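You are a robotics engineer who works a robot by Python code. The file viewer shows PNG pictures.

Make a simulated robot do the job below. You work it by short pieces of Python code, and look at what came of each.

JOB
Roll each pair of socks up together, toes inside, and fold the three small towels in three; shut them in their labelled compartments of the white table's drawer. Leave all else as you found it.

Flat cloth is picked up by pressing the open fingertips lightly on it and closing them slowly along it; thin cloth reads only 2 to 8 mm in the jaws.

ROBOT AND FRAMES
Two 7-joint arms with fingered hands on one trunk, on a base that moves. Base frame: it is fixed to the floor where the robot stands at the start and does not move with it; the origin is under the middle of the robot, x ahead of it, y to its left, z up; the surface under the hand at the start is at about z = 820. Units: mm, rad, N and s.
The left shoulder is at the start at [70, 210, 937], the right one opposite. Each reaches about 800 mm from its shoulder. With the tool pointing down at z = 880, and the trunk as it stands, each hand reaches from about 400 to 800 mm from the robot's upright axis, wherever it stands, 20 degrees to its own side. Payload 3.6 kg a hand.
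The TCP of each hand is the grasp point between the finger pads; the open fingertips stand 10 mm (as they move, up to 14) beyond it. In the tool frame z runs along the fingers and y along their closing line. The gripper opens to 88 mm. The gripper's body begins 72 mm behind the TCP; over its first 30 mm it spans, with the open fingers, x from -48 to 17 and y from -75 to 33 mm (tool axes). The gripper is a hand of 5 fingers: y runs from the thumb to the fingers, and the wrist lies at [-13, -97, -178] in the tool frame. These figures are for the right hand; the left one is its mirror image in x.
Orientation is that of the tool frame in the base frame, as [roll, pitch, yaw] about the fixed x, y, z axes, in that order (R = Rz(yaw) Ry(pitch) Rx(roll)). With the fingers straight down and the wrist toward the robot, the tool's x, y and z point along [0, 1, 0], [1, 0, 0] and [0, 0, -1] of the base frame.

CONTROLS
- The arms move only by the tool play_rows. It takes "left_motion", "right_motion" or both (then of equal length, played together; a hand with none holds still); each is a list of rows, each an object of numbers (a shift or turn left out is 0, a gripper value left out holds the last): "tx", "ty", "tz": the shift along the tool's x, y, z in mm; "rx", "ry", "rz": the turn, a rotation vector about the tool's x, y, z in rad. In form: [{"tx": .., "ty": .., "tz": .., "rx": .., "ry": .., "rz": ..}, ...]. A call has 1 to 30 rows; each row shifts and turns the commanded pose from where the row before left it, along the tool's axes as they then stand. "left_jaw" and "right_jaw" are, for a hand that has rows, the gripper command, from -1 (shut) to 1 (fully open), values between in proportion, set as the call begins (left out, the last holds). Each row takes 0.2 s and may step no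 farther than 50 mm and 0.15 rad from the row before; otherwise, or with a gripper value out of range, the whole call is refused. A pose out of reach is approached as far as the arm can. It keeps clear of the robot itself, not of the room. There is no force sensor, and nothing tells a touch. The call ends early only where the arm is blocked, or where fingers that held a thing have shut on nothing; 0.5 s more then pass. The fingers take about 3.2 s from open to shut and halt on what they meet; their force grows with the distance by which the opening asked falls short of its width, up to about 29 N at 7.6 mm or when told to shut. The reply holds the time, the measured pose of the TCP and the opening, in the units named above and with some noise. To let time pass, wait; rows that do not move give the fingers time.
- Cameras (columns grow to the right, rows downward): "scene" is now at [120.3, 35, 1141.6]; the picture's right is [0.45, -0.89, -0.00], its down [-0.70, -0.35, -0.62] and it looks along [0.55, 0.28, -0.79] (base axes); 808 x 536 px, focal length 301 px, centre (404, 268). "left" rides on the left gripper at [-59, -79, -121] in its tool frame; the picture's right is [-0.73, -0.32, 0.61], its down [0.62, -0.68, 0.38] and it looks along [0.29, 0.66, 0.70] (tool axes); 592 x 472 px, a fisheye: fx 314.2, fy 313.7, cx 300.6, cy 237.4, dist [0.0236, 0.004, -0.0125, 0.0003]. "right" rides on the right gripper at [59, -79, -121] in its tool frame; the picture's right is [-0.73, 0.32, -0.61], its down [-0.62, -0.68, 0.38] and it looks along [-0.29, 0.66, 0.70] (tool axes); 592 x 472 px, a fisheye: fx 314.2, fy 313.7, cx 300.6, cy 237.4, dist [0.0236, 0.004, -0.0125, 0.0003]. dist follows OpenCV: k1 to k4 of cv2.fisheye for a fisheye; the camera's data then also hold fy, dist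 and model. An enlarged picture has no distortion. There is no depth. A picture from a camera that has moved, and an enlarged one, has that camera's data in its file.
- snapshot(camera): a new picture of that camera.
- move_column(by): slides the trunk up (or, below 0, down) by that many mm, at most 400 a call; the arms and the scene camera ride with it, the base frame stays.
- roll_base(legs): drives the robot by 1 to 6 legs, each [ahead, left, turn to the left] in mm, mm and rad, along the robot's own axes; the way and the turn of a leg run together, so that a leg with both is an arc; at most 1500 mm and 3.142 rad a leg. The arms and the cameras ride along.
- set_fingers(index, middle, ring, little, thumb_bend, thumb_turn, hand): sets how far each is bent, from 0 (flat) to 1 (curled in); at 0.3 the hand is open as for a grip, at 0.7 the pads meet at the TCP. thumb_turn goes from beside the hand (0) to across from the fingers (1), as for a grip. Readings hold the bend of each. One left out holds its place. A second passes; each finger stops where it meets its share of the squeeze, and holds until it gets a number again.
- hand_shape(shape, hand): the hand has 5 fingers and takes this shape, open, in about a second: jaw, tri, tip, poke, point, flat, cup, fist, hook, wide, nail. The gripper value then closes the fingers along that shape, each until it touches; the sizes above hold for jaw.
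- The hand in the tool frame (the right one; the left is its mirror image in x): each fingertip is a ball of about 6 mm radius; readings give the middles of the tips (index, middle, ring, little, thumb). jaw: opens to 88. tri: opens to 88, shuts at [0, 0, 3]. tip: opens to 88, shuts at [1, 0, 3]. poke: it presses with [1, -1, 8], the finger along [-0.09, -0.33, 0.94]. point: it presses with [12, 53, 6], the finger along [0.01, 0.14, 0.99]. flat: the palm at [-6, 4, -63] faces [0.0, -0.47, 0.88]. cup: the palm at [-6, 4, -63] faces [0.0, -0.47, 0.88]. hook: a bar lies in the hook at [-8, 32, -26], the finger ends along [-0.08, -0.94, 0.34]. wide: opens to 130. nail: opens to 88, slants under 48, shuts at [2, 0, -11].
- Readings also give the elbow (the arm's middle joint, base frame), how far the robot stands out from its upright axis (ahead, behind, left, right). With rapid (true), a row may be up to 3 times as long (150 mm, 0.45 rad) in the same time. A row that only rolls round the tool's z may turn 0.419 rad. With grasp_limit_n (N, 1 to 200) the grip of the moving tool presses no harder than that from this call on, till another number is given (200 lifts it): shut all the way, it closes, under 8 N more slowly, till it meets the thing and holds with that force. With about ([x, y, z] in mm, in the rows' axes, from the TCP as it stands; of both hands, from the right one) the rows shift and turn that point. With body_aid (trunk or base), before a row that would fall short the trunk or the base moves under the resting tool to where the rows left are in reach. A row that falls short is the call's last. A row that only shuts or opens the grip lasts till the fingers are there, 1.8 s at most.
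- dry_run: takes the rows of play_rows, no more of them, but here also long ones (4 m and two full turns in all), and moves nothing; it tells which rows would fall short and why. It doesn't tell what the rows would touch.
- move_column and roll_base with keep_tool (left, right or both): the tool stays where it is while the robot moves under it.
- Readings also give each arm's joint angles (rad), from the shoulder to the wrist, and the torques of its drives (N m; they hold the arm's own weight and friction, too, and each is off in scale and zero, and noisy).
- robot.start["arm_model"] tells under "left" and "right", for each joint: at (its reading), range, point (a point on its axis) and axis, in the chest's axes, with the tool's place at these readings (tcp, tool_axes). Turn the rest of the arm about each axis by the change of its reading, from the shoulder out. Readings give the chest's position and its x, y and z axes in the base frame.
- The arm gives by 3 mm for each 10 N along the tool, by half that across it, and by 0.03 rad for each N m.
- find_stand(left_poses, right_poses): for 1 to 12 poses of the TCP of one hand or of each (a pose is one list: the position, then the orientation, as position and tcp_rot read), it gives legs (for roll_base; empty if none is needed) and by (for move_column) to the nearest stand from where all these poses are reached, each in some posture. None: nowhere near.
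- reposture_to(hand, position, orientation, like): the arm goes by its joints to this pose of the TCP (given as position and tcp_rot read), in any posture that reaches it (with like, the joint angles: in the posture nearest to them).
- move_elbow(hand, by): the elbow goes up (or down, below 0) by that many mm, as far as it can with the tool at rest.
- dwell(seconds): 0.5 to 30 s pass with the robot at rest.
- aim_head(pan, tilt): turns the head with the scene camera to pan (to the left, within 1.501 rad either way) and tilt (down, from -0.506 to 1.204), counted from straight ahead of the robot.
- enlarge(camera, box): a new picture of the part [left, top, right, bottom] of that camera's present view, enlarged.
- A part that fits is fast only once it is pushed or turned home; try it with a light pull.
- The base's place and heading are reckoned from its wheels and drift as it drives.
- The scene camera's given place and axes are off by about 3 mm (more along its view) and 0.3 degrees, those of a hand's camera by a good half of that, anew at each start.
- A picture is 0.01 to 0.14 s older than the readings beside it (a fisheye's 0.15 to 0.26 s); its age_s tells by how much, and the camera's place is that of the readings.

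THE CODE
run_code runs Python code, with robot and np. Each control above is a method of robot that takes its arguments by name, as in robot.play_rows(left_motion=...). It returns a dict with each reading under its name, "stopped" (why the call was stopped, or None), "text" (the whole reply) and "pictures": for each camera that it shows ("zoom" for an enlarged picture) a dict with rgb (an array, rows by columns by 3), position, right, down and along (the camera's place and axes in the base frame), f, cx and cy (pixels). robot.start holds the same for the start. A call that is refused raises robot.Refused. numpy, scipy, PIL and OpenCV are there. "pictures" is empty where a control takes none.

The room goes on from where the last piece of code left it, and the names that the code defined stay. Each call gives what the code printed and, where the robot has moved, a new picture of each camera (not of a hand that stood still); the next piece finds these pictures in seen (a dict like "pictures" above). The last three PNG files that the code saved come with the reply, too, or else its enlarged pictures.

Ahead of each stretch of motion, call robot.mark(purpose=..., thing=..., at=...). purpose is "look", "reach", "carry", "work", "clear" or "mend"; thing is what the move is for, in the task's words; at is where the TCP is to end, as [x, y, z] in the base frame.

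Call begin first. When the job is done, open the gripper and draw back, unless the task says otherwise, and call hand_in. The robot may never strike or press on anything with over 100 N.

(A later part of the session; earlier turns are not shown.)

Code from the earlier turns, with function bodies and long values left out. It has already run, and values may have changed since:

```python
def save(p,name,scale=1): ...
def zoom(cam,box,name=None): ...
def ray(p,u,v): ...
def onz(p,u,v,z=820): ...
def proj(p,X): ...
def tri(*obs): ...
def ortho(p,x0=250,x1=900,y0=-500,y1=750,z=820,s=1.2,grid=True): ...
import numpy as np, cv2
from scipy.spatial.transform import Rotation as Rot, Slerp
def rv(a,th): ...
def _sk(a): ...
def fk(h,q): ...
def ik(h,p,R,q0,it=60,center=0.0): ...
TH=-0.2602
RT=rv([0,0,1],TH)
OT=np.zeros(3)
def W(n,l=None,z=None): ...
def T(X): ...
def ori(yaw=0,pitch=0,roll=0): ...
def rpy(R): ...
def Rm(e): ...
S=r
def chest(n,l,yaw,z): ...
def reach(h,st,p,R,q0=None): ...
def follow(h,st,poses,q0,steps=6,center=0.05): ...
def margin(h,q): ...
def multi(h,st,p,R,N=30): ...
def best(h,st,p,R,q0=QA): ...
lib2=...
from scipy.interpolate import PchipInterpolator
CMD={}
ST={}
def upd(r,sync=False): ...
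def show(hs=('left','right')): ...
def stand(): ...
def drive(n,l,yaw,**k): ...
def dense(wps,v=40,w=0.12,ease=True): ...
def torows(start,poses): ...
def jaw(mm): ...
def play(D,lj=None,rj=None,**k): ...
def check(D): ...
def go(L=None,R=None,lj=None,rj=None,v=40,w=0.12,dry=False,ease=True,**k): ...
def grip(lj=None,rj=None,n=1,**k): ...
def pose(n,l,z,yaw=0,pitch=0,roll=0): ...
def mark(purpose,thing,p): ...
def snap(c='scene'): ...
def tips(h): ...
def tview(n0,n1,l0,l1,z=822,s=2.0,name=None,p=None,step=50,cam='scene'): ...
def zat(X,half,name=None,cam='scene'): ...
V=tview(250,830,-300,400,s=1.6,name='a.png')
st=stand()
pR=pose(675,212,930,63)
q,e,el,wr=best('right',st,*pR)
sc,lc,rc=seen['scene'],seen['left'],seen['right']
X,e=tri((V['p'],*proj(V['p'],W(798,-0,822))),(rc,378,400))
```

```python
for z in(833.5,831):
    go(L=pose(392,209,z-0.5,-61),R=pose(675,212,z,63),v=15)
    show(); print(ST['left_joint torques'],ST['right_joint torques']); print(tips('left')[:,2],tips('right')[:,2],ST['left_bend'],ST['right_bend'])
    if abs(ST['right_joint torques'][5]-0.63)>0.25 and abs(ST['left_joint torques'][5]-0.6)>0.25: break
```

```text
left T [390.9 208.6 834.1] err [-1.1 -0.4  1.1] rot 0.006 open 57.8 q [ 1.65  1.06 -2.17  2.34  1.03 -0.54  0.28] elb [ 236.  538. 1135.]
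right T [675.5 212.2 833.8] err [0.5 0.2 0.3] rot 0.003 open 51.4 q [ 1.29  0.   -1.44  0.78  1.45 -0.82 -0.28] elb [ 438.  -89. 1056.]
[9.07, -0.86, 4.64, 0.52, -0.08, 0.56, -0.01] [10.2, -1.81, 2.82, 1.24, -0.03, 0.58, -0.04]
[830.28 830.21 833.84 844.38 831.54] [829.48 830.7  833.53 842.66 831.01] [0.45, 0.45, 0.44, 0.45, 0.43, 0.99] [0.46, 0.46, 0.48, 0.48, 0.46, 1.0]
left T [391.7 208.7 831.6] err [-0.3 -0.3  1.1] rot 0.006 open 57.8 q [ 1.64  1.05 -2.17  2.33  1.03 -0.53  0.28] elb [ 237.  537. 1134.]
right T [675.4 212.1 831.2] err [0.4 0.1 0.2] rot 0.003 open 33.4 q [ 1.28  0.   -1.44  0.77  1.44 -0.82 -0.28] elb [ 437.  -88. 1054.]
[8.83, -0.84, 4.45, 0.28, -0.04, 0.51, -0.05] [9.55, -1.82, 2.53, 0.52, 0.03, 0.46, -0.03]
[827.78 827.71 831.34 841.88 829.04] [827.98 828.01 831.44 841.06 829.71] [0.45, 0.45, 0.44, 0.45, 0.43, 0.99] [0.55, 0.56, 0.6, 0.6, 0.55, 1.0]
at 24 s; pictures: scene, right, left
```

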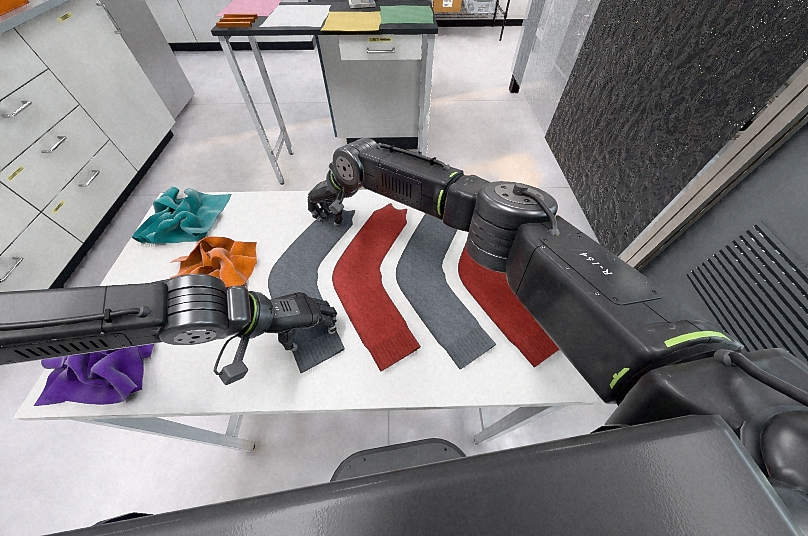

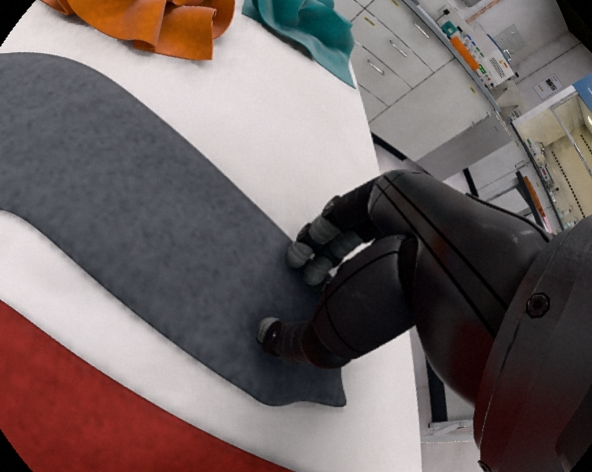

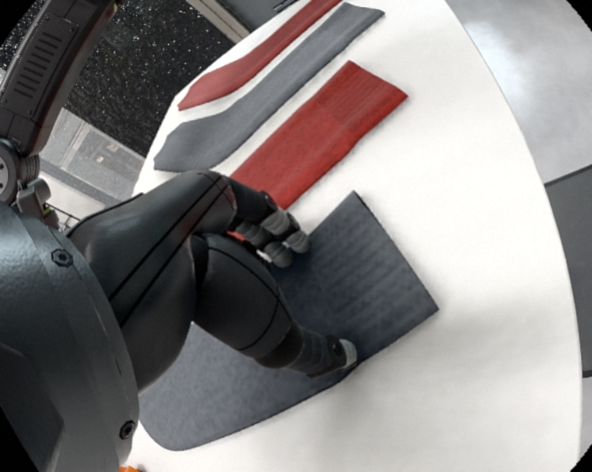

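```python
mark('work','grey sock',CMD['right'])
grip(lj=0,rj=0,n=11)
show(); print(ST['left_joint torques'],ST['right_joint torques']); print(ST['left_fingertips'],ST['right_fingertips'])
zoom('left',[230,170,450,390],'a.png'); zoom('right',[190,200,400,410],'b.png')
```

```text
STOPPED: stopped in row 1 (right hand): the held thing left the tool; the commanded pose is now the measured one
STOPPED: stopped in row 1 (right hand): the held thing left the tool; the commanded pose is now the measured one
t: 25.5
left_position: [432.2, 100.9, 831.7]
left_tcp_rot: [3.14, 0.005, 0.248]
left_opening: 33.2
left_shape: jaw
left_bend: [0.57, 0.57, 0.57, 0.46, 0.54, 1.0]
left_fingertips: [[-5.7, 19.4, 4.0], [8.8, 19.8, 3.1], [22.3, 19.5, -0.3], [36.0, 34.9, -9.9], [0.0, -26.1, 2.7]]
left_joint angles: [1.641, 1.052, -2.166, 2.332, 1.028, -0.532, 0.283]
left_joint torques: [9.17, -0.45, 4.46, 0.61, -0.05, 
Traceback (most recent call last):
  File "code19", line 2, in <module>
    grip(lj=0,rj=0,n=11)
    ~~~~^^^^^^^^^^^^^^^^
RuntimeError: stopped
at 26 s; pictures: scene, right, left
```

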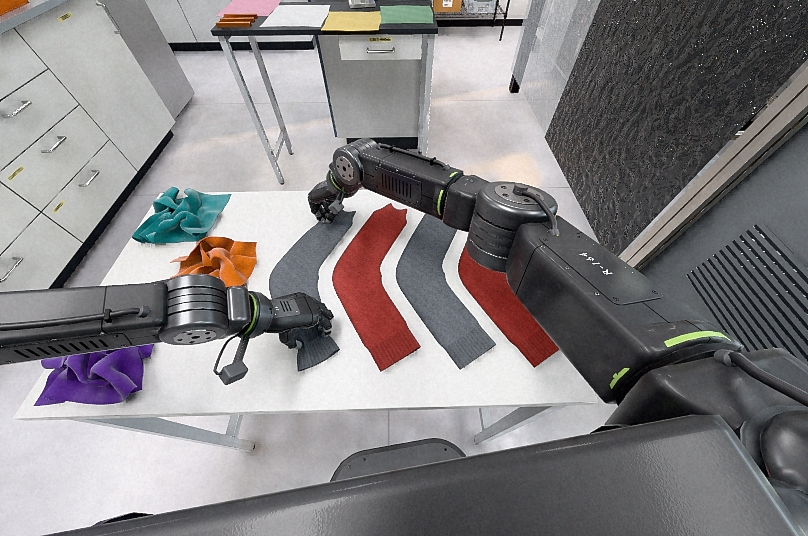

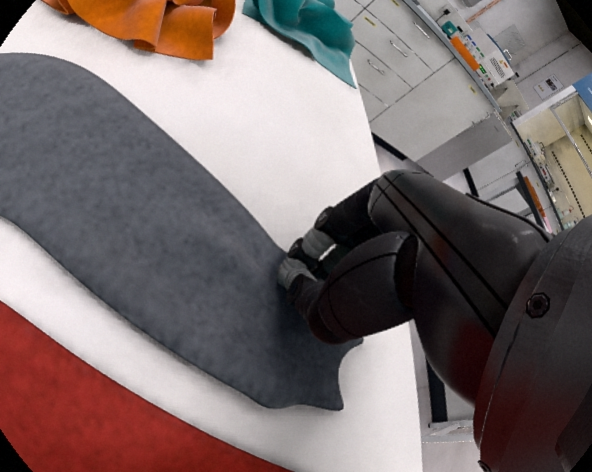

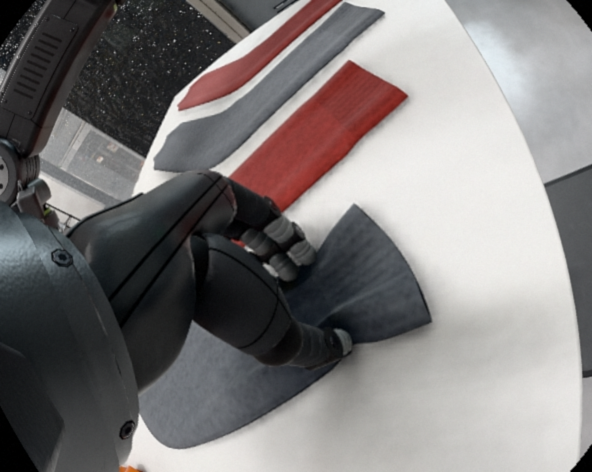

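```python
show(); print(ST['right_fingertips'],ST['right_bend'])
mark('mend','grey sock',pose(675,208,829))
go(L=[CMD['left']]*2,R=[pose(675,210,846,63,2),pose(675,208,846,63,2)],lj=0,rj=72,v=[6,0.25])
show(); print(ST['left_fingertips'],ST['right_fingertips'])
```

```text
left T [391.7 208.7 831.7] err [0. 0. 0.] rot 0.000 open 33.2 q [ 1.64  1.05 -2.17  2.33  1.03 -0.53  0.28] elb [ 237.  537. 1134.]
right T [675.3 212.2 831.1] err [0. 0. 0.] rot 0.000 open 4.8 q [ 1.28  0.   -1.44  0.77  1.44 -0.82 -0.28] elb [ 437.  -88. 1054.]
[[6.3, 10.8, 3.5], [-9.4, 5.6, 2.7], [-23.3, 6.4, -0.4], [-36.7, 9.5, -9.7], [-0.4, -2.4, -0.5]] [0.66, 0.7, 0.69, 0.69, 0.7, 1.0]
left T [391.8 208.8 832.3] err [0.1 0.1 0.6] rot 0.000 open 0.0 q [ 1.64  1.05 -2.17  2.33  1.03 -0.53  0.28] elb [ 237.  537. 1135.]
right T [675.1 207.8 846.2] err [ 0.1 -0.2  0.2] rot 0.000 open 72.9 q [ 1.29  0.06 -1.44  0.87  1.42 -0.81 -0.23] elb [ 442. -107. 1057.]
[[-5.1, 1.7, 3.6], [9.0, 1.7, 4.2], [23.7, -0.9, 1.6], [36.2, 30.8, -9.9], [0.2, -10.8, 3.0]] [[4.6, 41.3, 2.9], [-9.2, 41.7, 2.8], [-23.1, 42.0, -0.1], [-35.6, 41.9, -13.0], [0.0, -43.3, 2.9]]
at 28 s; pictures: scene, right, left
```

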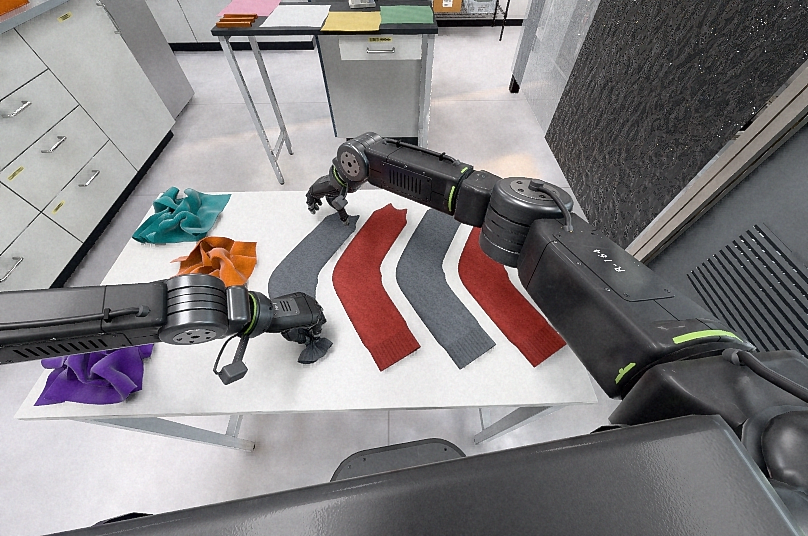

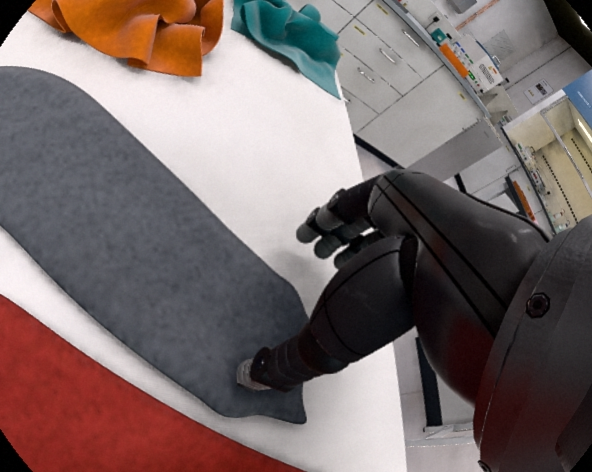

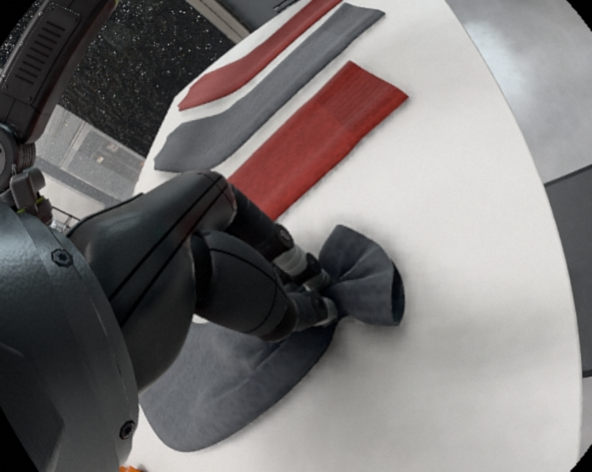

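```python
tview(560,800,100,340,z=826,s=2.5,name='a.png',p=seen['right'])
zoom('left',[230,170,450,390],'b.png')
```

```text
at 28 s; pictures: a.png, b.png
```

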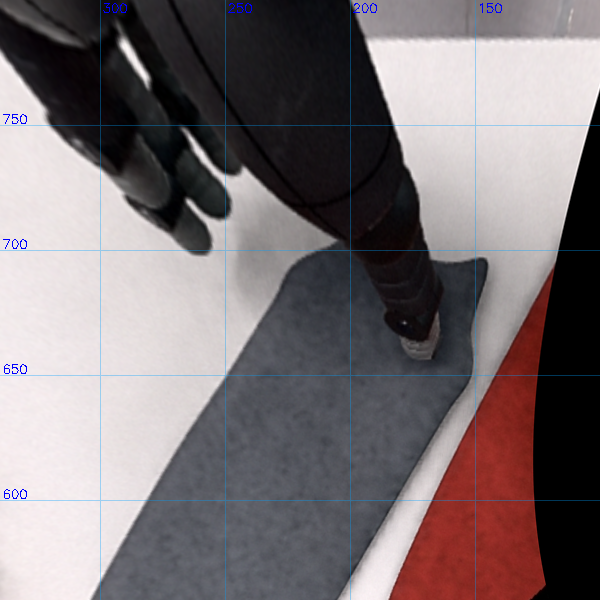

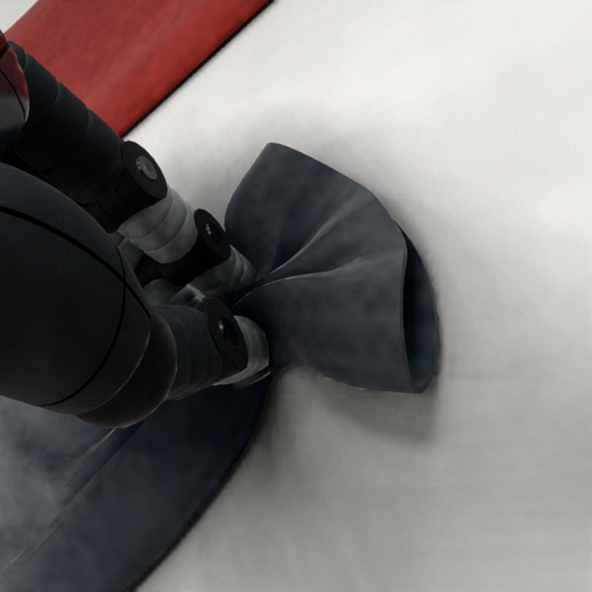

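```python
mark('mend','grey sock',pose(652,199,829))
go(R=[pose(652,199,846,63,1.5),pose(652,199,846,63,1.5)],rj=42,v=[5,1])
print(ST['right_opening'])
go(R=pose(652,199,829,63,1.5),v=9)
show(['right']); print(ST['right_joint torques'],tips('right')[:,2])
try: grip(rj=0,n=9)
except RuntimeError: pass
show(['right']); print(ST['right_joint torques'],ST['right_fingertips'])
zoom('right',[190,200,400,410],'b.png')
```

```text
41.2
right T [651.5 198.9 831.5] err [-0.5 -0.1  2.5] rot 0.003 open 41.2 q [ 1.26  0.14 -1.47  1.05  1.33 -0.79 -0.09] elb [ 442. -132. 1047.]
[8.19, -0.87, 2.64, 0.36, 0.01, 0.32, -0.06] [829.51 829.04 832.3  842.15 828.78]
right T [651.4 199.1 831.8] err [-0.6  0.1  2.8] rot 0.005 open 0.0 q [ 1.26  0.14 -1.47  1.05  1.33 -0.79 -0.1 ] elb [ 442. -132. 1047.]
[7.91, -0.87, 1.73, 0.58, -0.16, 0.12, -0.08] [[5.2, 1.8, 2.8], [-9.6, 0.9, 4.5], [-23.1, -2.6, 0.1], [-36.3, 0.2, -9.9], [0.5, -8.7, 3.7]]
at 34 s; pictures: scene, right, b.png
```

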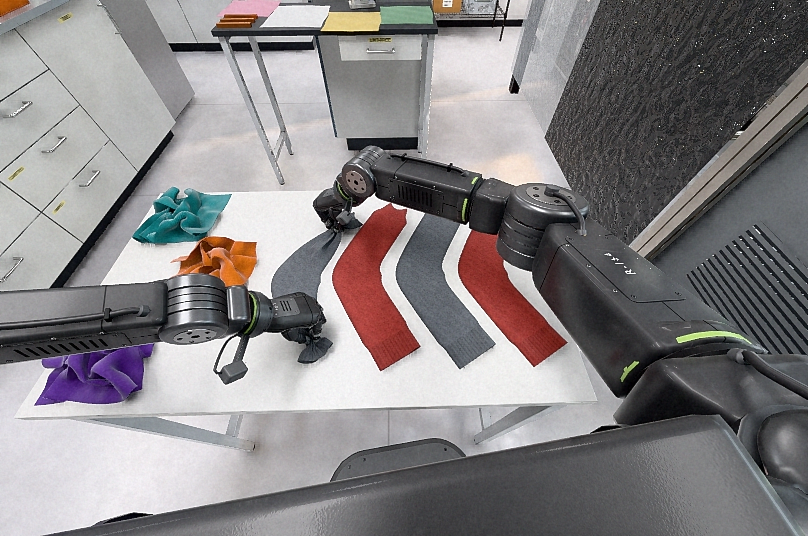

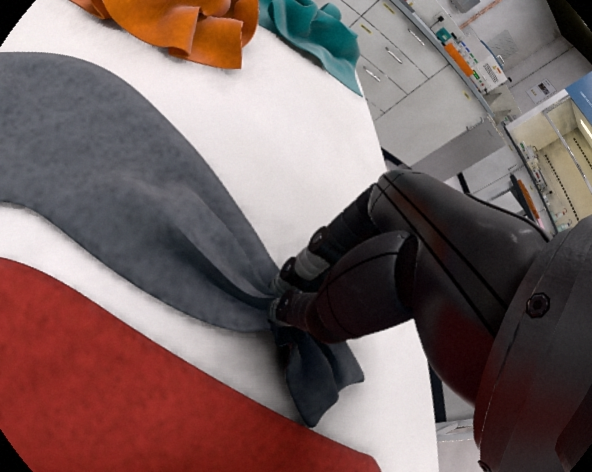

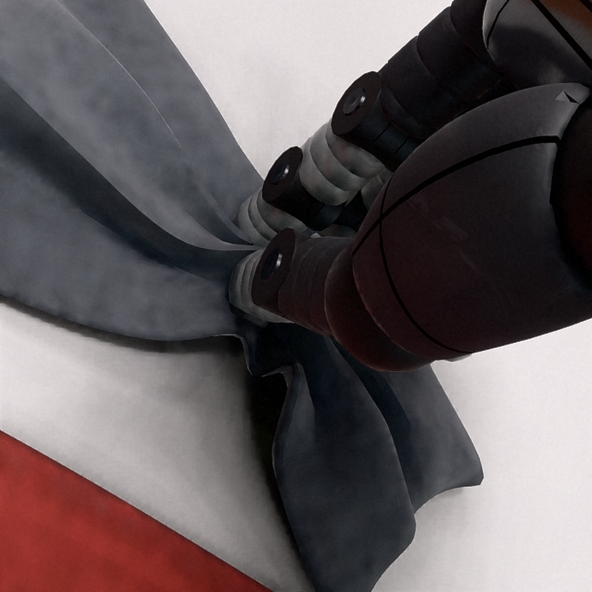

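```python
mark('carry','grey sock',pose(672,-48,840))
go(L=[pose(392,205,900,-61),pose(394,130,965,-61),pose(395,10,960,-61)],R=[pose(655,199,900,63),pose(664,135,965,63),pose(670,20,960,63)],v=30)
show()
```

```text
left T [394.7   9.8 959.5] err [-0.3 -0.2 -0.5] rot 0.003 open 0.0 q [ 1.87  0.37 -1.83  2.27  1.16 -0.82  0.94] elb [ 369.  382. 1218.]
right T [669.7  19.3 959.1] err [-0.3 -0.7 -0.9] rot 0.000 open 0.0 q [ 1.42  0.63 -1.32  1.42  1.56 -1.07 -0.24] elb [ 428. -279. 1104.]
at 38 s; pictures: scene, right, left
```

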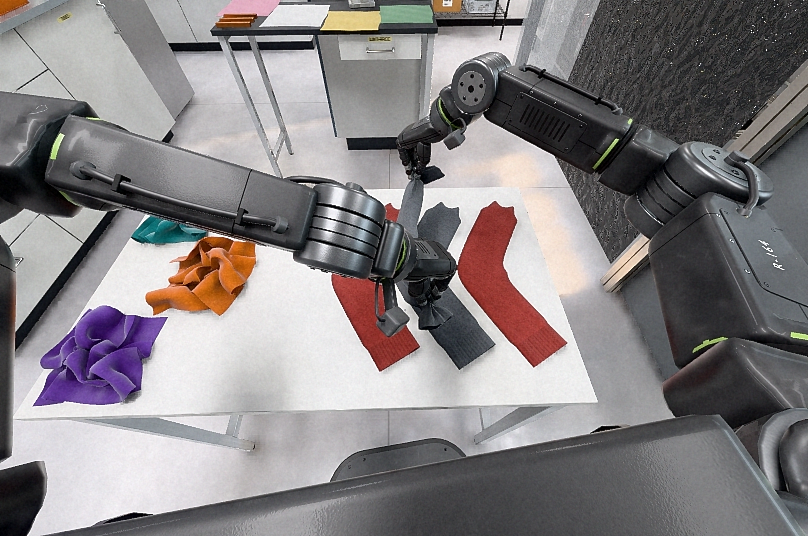

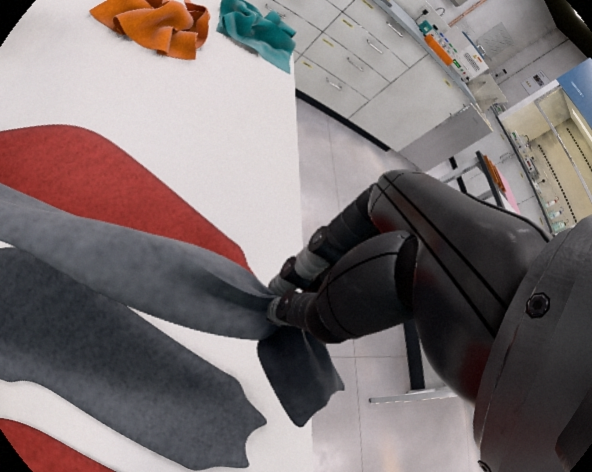

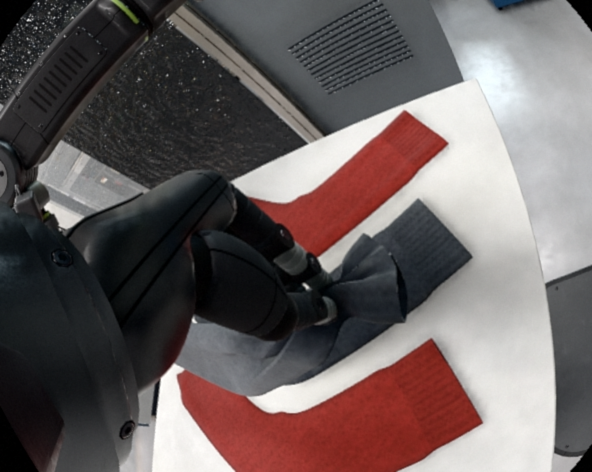

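```python
path=[(52,945),(30,915),(-10,885),(-40,858),(-53,838)]
go(L=[pose(395,l-5,z,-61) for l,z in path],R=[pose(672,l+5,z,63) for l,z in path],v=18)
show()
tview(300,790,-170,130,z=828,s=2,name='a.png')
```

```text
left T [394.3 -58.  837.4] err [-0.7 -0.  -0.6] rot 0.004 open 0.0 q [ 1.5   0.1  -1.94  2.01  0.75 -0.86  1.07] elb [ 400.  306. 1111.]
right T [671.2 -48.1 837.2] err [-0.8 -0.1 -0.8] rot 0.002 open 0.0 q [ 1.18  0.74 -1.35  1.35  1.6  -0.87 -0.5 ] elb [ 400. -309. 1055.]
at 41 s; pictures: scene, right, left, a.png
```

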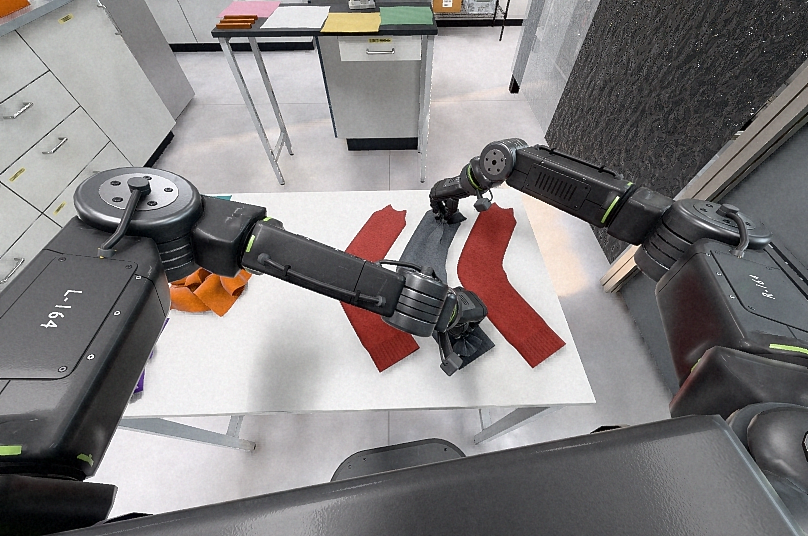

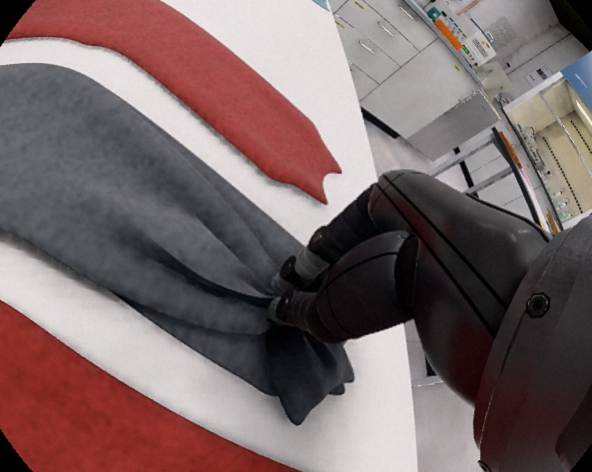

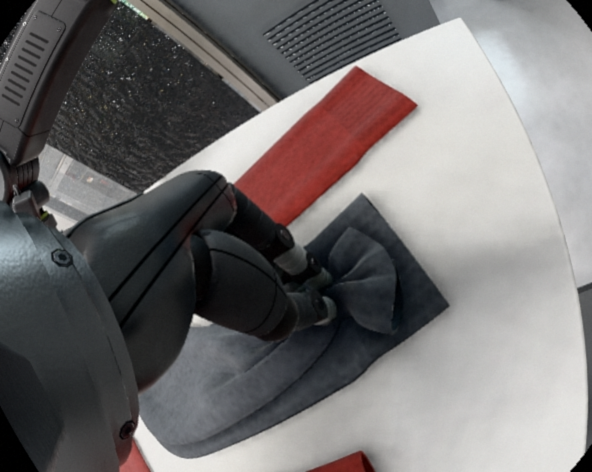

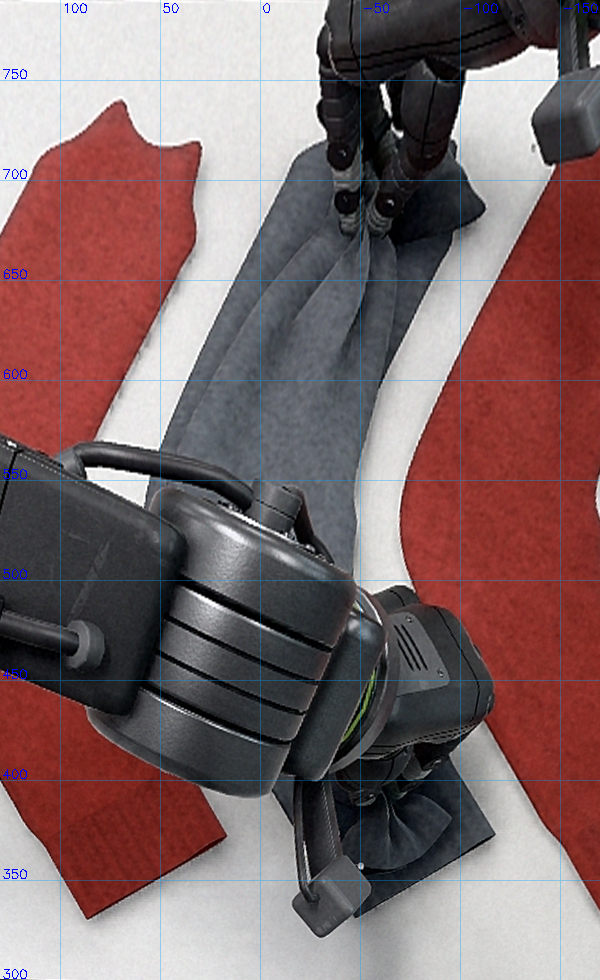

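```python
mark('clear','grey socks',pose(676,-43,900))
go(L=pose(391,-55,834.5,-61),R=pose(676,-43,834.5,63,1),v=8)
grip(lj=64,rj=56,n=12)
show(); print(ST['left_joint torques'],ST['right_joint torques'])
go(L=[pose(391,-55,870,-61),pose(392,-110,900,-61)],R=[pose(676,-43,870,63),pose(670,-110,900,63)],v=30)
tview(300,790,-270,130,z=828,s=1.8,name='a.png')
```

```text
left T [390.5 -55.7 833.9] err [-0.5 -0.7 -0.6] rot 0.004 open 63.6 q [ 1.49  0.11 -1.95  2.03  0.73 -0.87  1.08] elb [ 399.  308. 1107.]
right T [675.3 -43.6 833.7] err [-0.7 -0.6 -0.8] rot 0.003 open 56.1 q [ 1.17  0.72 -1.34  1.33  1.6  -0.86 -0.52] elb [ 401. -306. 1052.]
[11.79, -0.63, 5.41, -0.23, -0.31, 0.32, -0.04] [8.43, 1.17, 3.61, 0.59, 0.12, 0.51, 0.04]
at 47 s; pictures: scene, right, left, a.png
```

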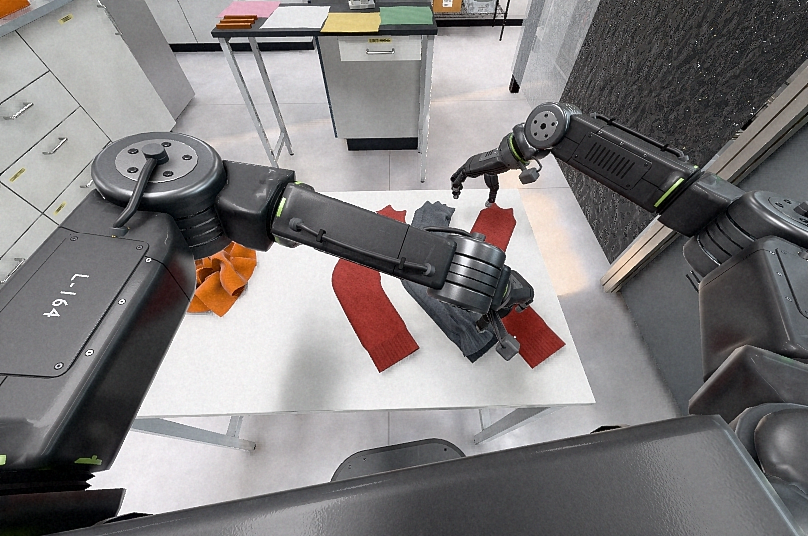

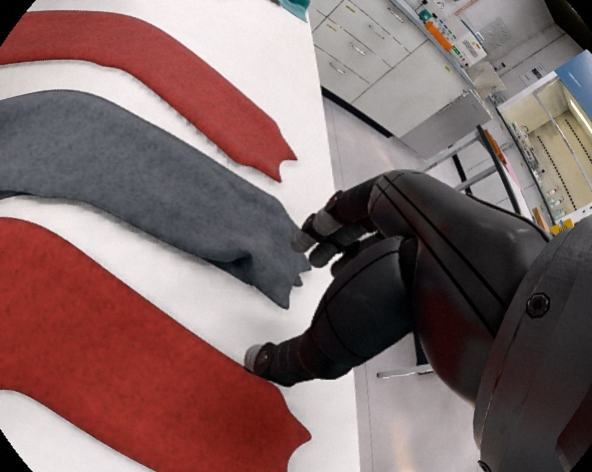

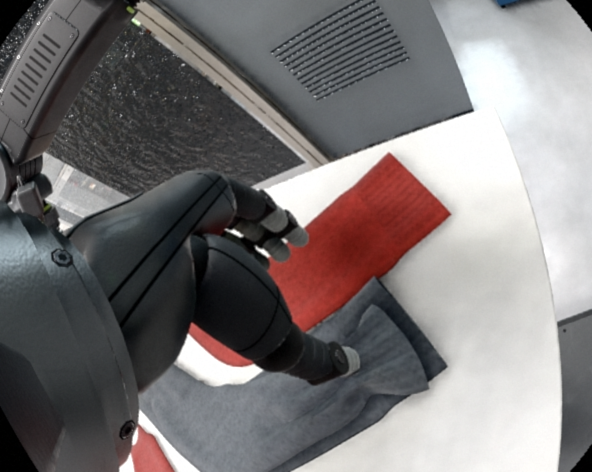

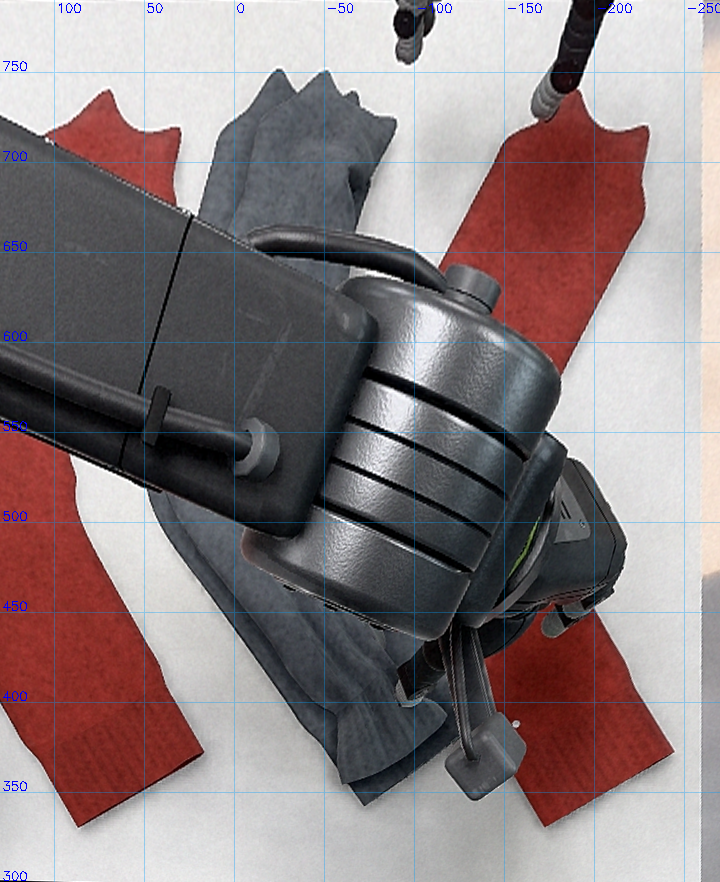

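```python
def safe_grip(**k):
    try: return grip(**k)
    except RuntimeError: return None
mark('reach','red sock',pose(675,-176,829.5))
go(L=[pose(392,-175,875,-61,1.5),pose(392,-184,850,-61,1.5)],R=[pose(675,-168,875,63,1.5),pose(675,-176,850,63,1.5)],lj=38,rj=38,v=[18,10])
print(ST['left_opening'],ST['right_opening'])
go(L=pose(392,-184,830,-61,1.5),R=pose(675,-176,830,63,1.5),v=10)
show()
mark('work','red sock',CMD['right'])
safe_grip(lj=0,rj=0,n=8)
show(); print(ST['left_fingertips'],ST['right_fingertips'])
```

```text
38.6 37.2
left T [ 390.2 -184.1  831.4] err [-1.8 -0.1  1.4] rot 0.004 open 38.6 q [ 1.08 -0.21 -1.63  1.62  0.66 -1.11  0.73] elb [ 364.  204. 1001.]
right T [ 674.  -174.9  831.3] err [-1.   1.1  1.3] rot 0.002 open 37.4 q [ 1.08  0.93 -1.22  1.24  1.83 -0.95 -0.89] elb [ 362. -358. 1055.]
left T [ 390.4 -184.5  831.7] err [-1.6 -0.5  1.7] rot 0.004 open 0.0 q [ 1.08 -0.21 -1.63  1.62  0.65 -1.11  0.73] elb [ 364.  203. 1001.]
right T [ 674.3 -175.2  831.5] err [-0.7  0.8  1.5] rot 0.003 open 0.0 q [ 1.08  0.93 -1.22  1.24  1.83 -0.95 -0.89] elb [ 363. -359. 1055.]
[[-5.9, 3.7, 3.6], [10.3, 1.4, 3.8], [22.8, -0.8, -0.3], [35.6, 0.4, -9.9], [1.1, -8.2, 2.9]] [[4.4, 4.1, 3.8], [-8.3, -0.6, 3.7], [-23.3, -1.8, 0.0], [-35.4, -0.3, -9.8], [0.6, -8.7, 2.9]]
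at 54 s; pictures: scene, right, left
```

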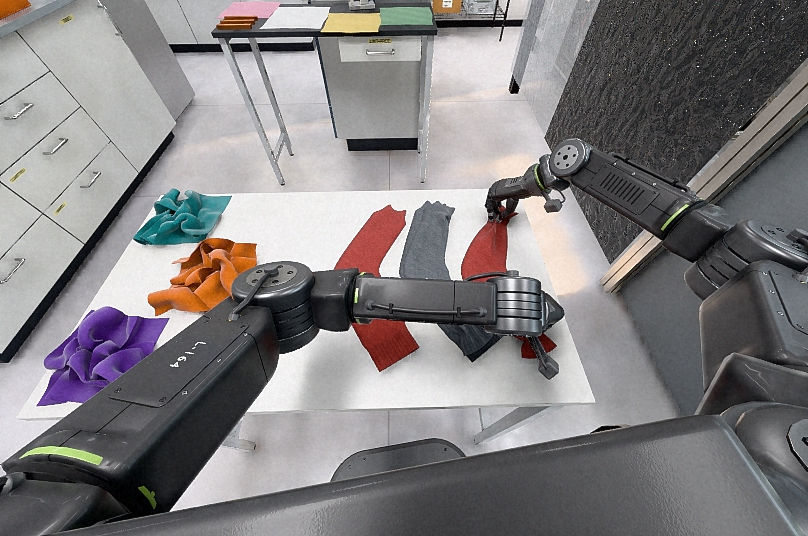

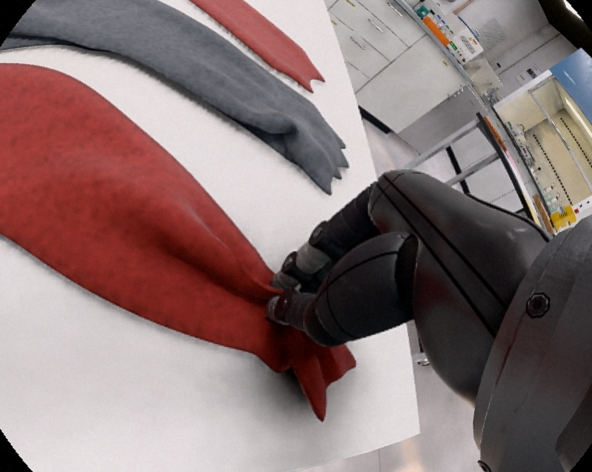

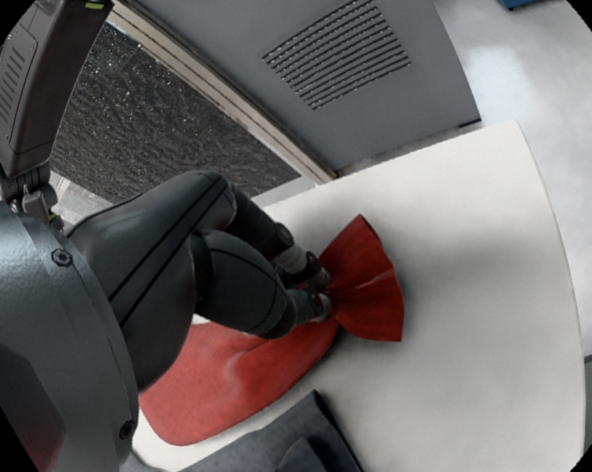

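```python
mark('carry','red sock',pose(673,85,840))
path=[(-176,900),(-110,965),(120,968),(190,945),(168,915),(126,885),(96,858),(82,840)]
Lp=[pose(393,l-5,z,-61) for l,z in path]; Rp=[pose(672,l+4,z,63) for l,z in path]
go(L=Lp,R=Rp,v=[30,35,42,25,18,18,18,14])
show()
tview(300,790,-100,230,z=828,s=1.8,name='a.png')
```

```text
left T [392.   77.3 839.5] err [-1.   0.3 -0.5] rot 0.002 open 0.0 q [ 1.16  0.66 -1.63  2.29  0.79 -0.98  0.55] elb [ 311.  456. 1036.]
right T [671.5  86.  839. ] err [-0.5 -0.  -1. ] rot 0.006 open 0.0 q [ 1.23  0.42 -1.4   1.22  1.42 -0.85 -0.26] elb [ 436. -218. 1050.]
at 60 s; pictures: scene, right, left, a.png
```

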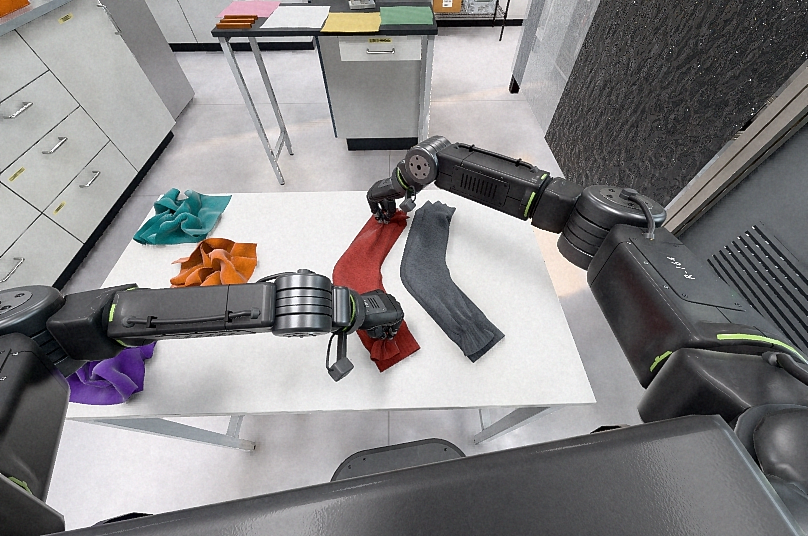

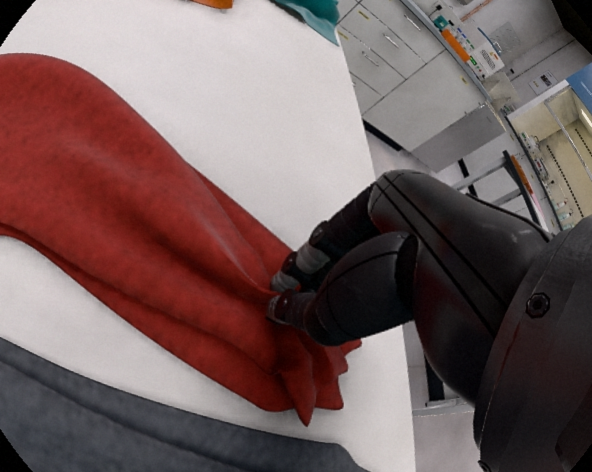

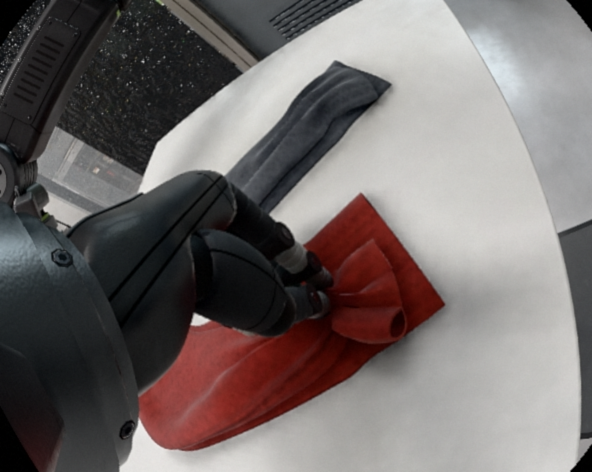

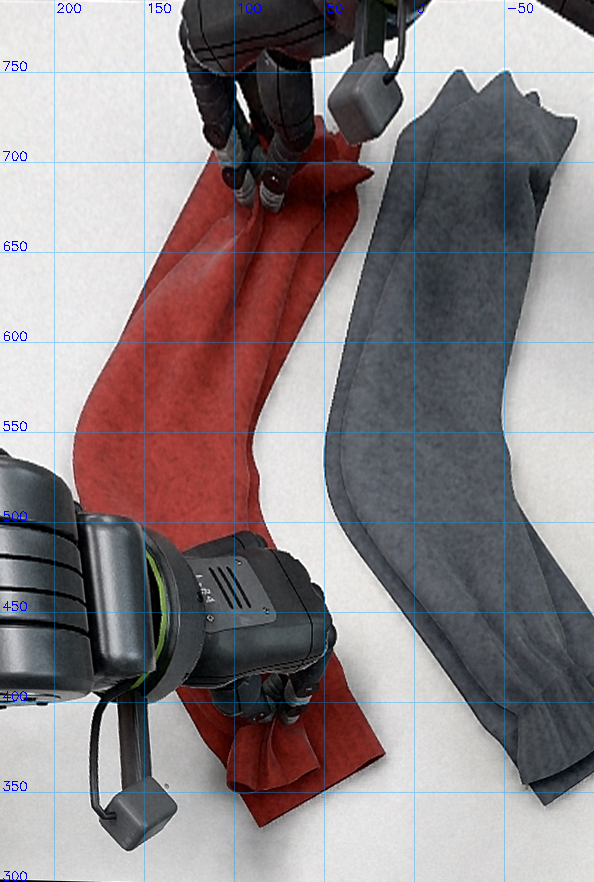

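```python
mark('clear','red socks',pose(640,-130,960))
grip(lj=48,rj=48,n=8)
go(L=[pose(393,77,880,-61),pose(480,170,950,-45),pose(620,170,950,-27)],R=[pose(672,86,880,63),pose(640,-20,950,50),pose(560,-170,970,40)],v=35)
show(); st=stand()
for h in('left','right'):
    for n,l,yw in[(715,58,-27),(640,100,-27),(540,140,0),(450,110,29),(380,70,29)]:
        print(h,n,[(pt,int(best(h,st,*pose(n,l,840,yw,pt))[1])) for pt in(-40,-30,-20,0,20,40,55)])
tview(300,790,-150,230,z=830,s=1.8,name='a.png')
```

```text
left T [619.7 169.  949.6] err [-0.3 -1.  -0.4] rot 0.002 open 47.2 q [ 1.44  0.6  -1.44  1.68  1.15 -1.07  0.55] elb [ 343.  444. 1112.]
right T [ 558.9 -170.9  968.6] err [-1.1 -0.9 -1.4] rot 0.001 open 47.7 q [ 1.35  1.38 -1.31  2.08  1.46 -0.99  0.15] elb [ 272. -437. 1131.]
left 715 [(-40, 97), (-30, 59), (-20, 32), (0, 0), (20, 0), (40, 0), (55, 0)]
left 640 [(-40, 16), (-30, 0), (-20, 0), (0, 0), (20, 0), (40, 0), (55, 0)]
left 540 [(-40, 0), (-30, 0), (-20, 0), (0, 0), (20, 0), (40, 0), (55, 0)]
left 450 [(-40, 0), (-30, 0), (-20, 0), (0, 0), (20, 7), (40, 77), (55, 130)]
left 380 [(-40, 0), (-30, 0), (-20, 0), (0, 0), (20, 45), (40, 116), (55, 170)]
right 715 [(-40, 33), (-30, 10), (-20, 0), (0, 0), (20, 0), (40, 12), (55, 0)]
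right 640 [(-40, 0), (-30, 0), (-20, 0), (0, 0), (20, 0), (40, 43), (55, 127)]
right 540 [(-40, 0), (-30, 0), (-20, 0), (0, 0), (20, 0), (40, 0), (55, 0)]
right 450 [(-40, 0), (-30, 0), (-20, 0), (0, 0), (20, 0), (40, 0), (55, 0)]
right 380 [(-40, 0), (-30, 0), (-20, 0), (0, 0), (20, 3), (40, 0), (55, 0)]
at 66 s; pictures: scene, right, left, a.png
```

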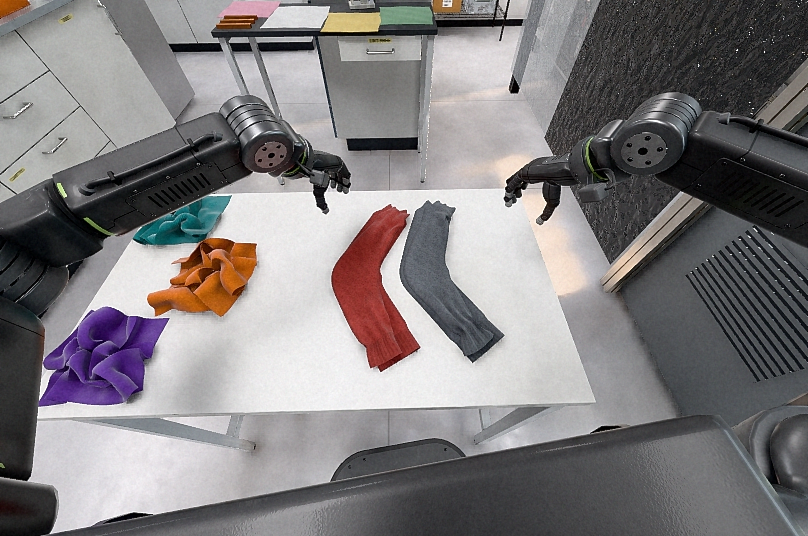

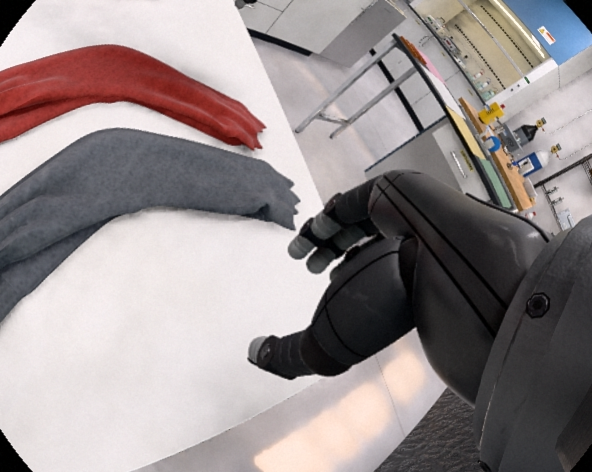

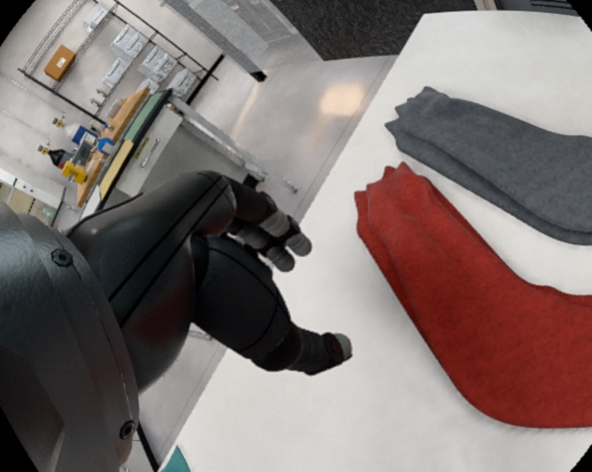

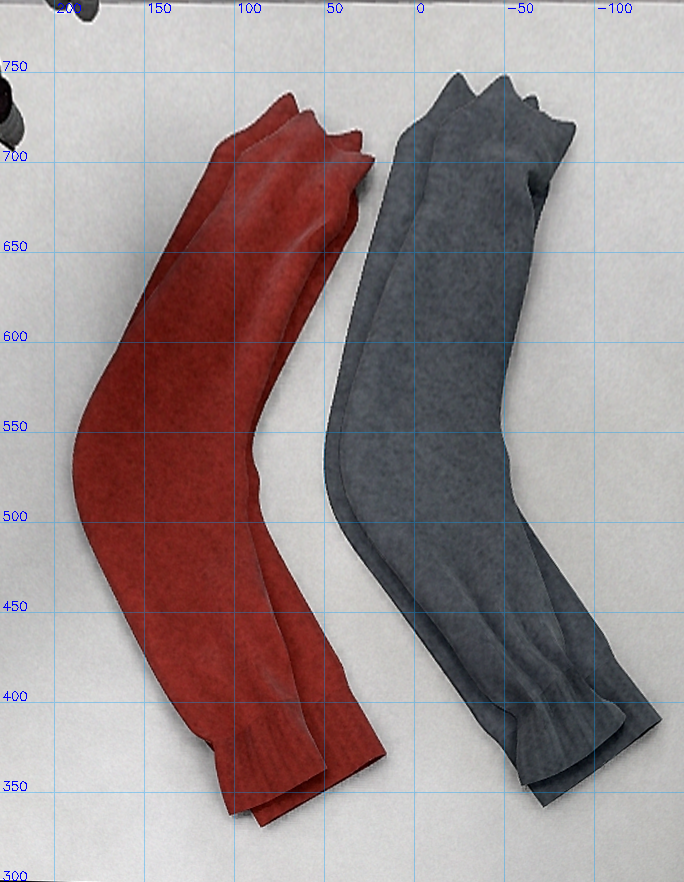

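```python
def line(n,l,yaw):
    u=np.array([np.cos(np.radians(yaw)),np.sin(np.radians(yaw))]); t=np.array([-u[1],u[0]])
    def f(s,z,pitch=0,side=0,dyaw=0,roll=0):
        p=np.array([n,l])+s*u+side*t; return pose(p[0],p[1],z,yaw+dyaw,pitch,roll)
    return f
F=line(692,68,-27)
mark('reach','red socks, toes',F(0,831.5))
go(L=[F(-8,885,1.5,5),F(-2,852,1.5,-5)],lj=28,v=[25,15])
print(ST['left_opening'])
go(L=F(-2,831.5,1.5,-5),v=10); show(['left'])
mark('work','red socks, toes',F(-83,852))
safe_grip(lj=0,n=6); show(['left']); print(ST['left_fingertips'])
go(L=[F(-8,855,8,-5),F(-30,872,22,-5)],v=12,w=0.1)
zoom('left',[200,150,450,400],'a.png'); zat((690,70,850),90,'b.png','right')
```

```text
27.3
left T [687.   63.3 833.1] err [-0.9 -1.2  1.6] rot 0.008 open 27.5 q [ 1.27  0.15 -1.52  1.1   1.   -0.83  0.5 ] elb [ 387.  316. 1054.]
left T [686.9  63.  833.3] err [-1.  -1.4  1.8] rot 0.007 open 0.0 q [ 1.27  0.15 -1.52  1.1   1.   -0.83  0.5 ] elb [ 387.  316. 1054.]
[[-5.9, 3.6, 3.5], [9.1, 3.8, 3.3], [23.7, -0.6, -0.4], [35.6, 1.2, -10.0], [1.6, -6.5, 2.4]]
at 74 s; pictures: scene, left, a.png, b.png
```

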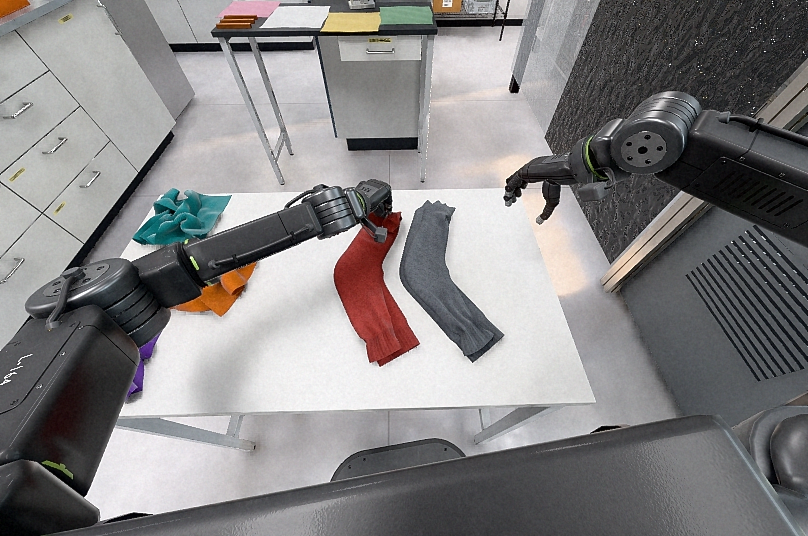

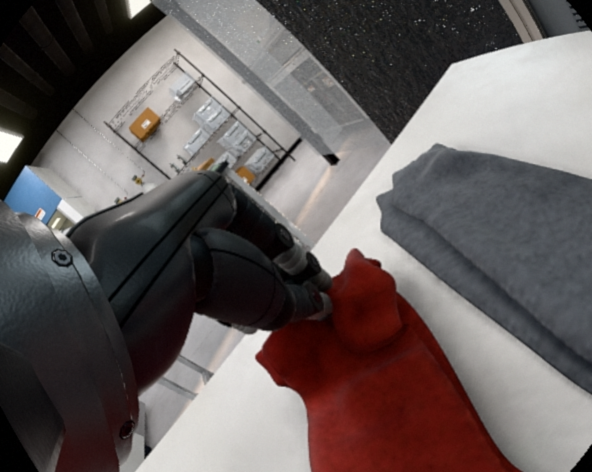

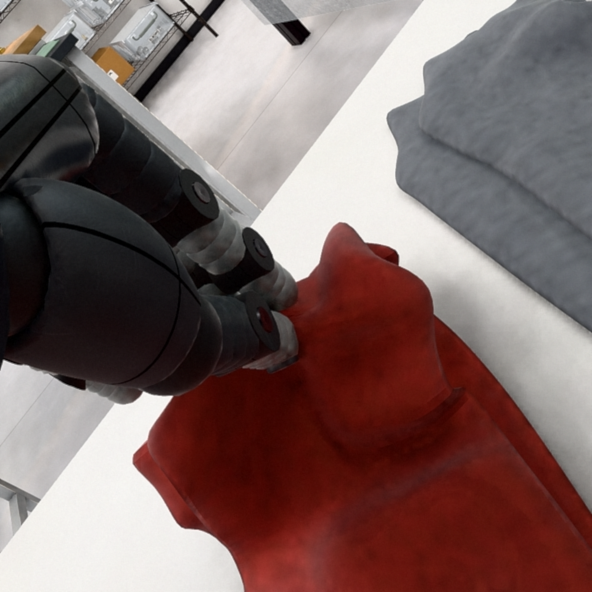

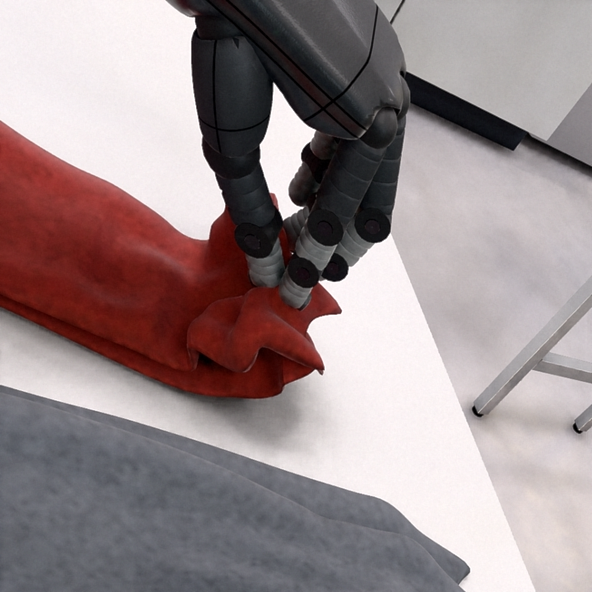

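```python
go(L=[F(-55,876,38,-5),F(-80,862,46,-5),F(-88,852,46,-5)],v=10,w=0.1)
show(['left'])
zoom('left',[200,150,450,400],'a.png'); zat((650,90,850),100,'b.png','right')
```

```text
left T [610.4 102.6 851. ] err [-1.  -0.9 -1. ] rot 0.001 open 0.0 q [ 0.59  0.54 -1.09  1.78 -0.48 -0.45  1.25] elb [242. 418. 920.]
at 77 s; pictures: scene, left, a.png, b.png
```

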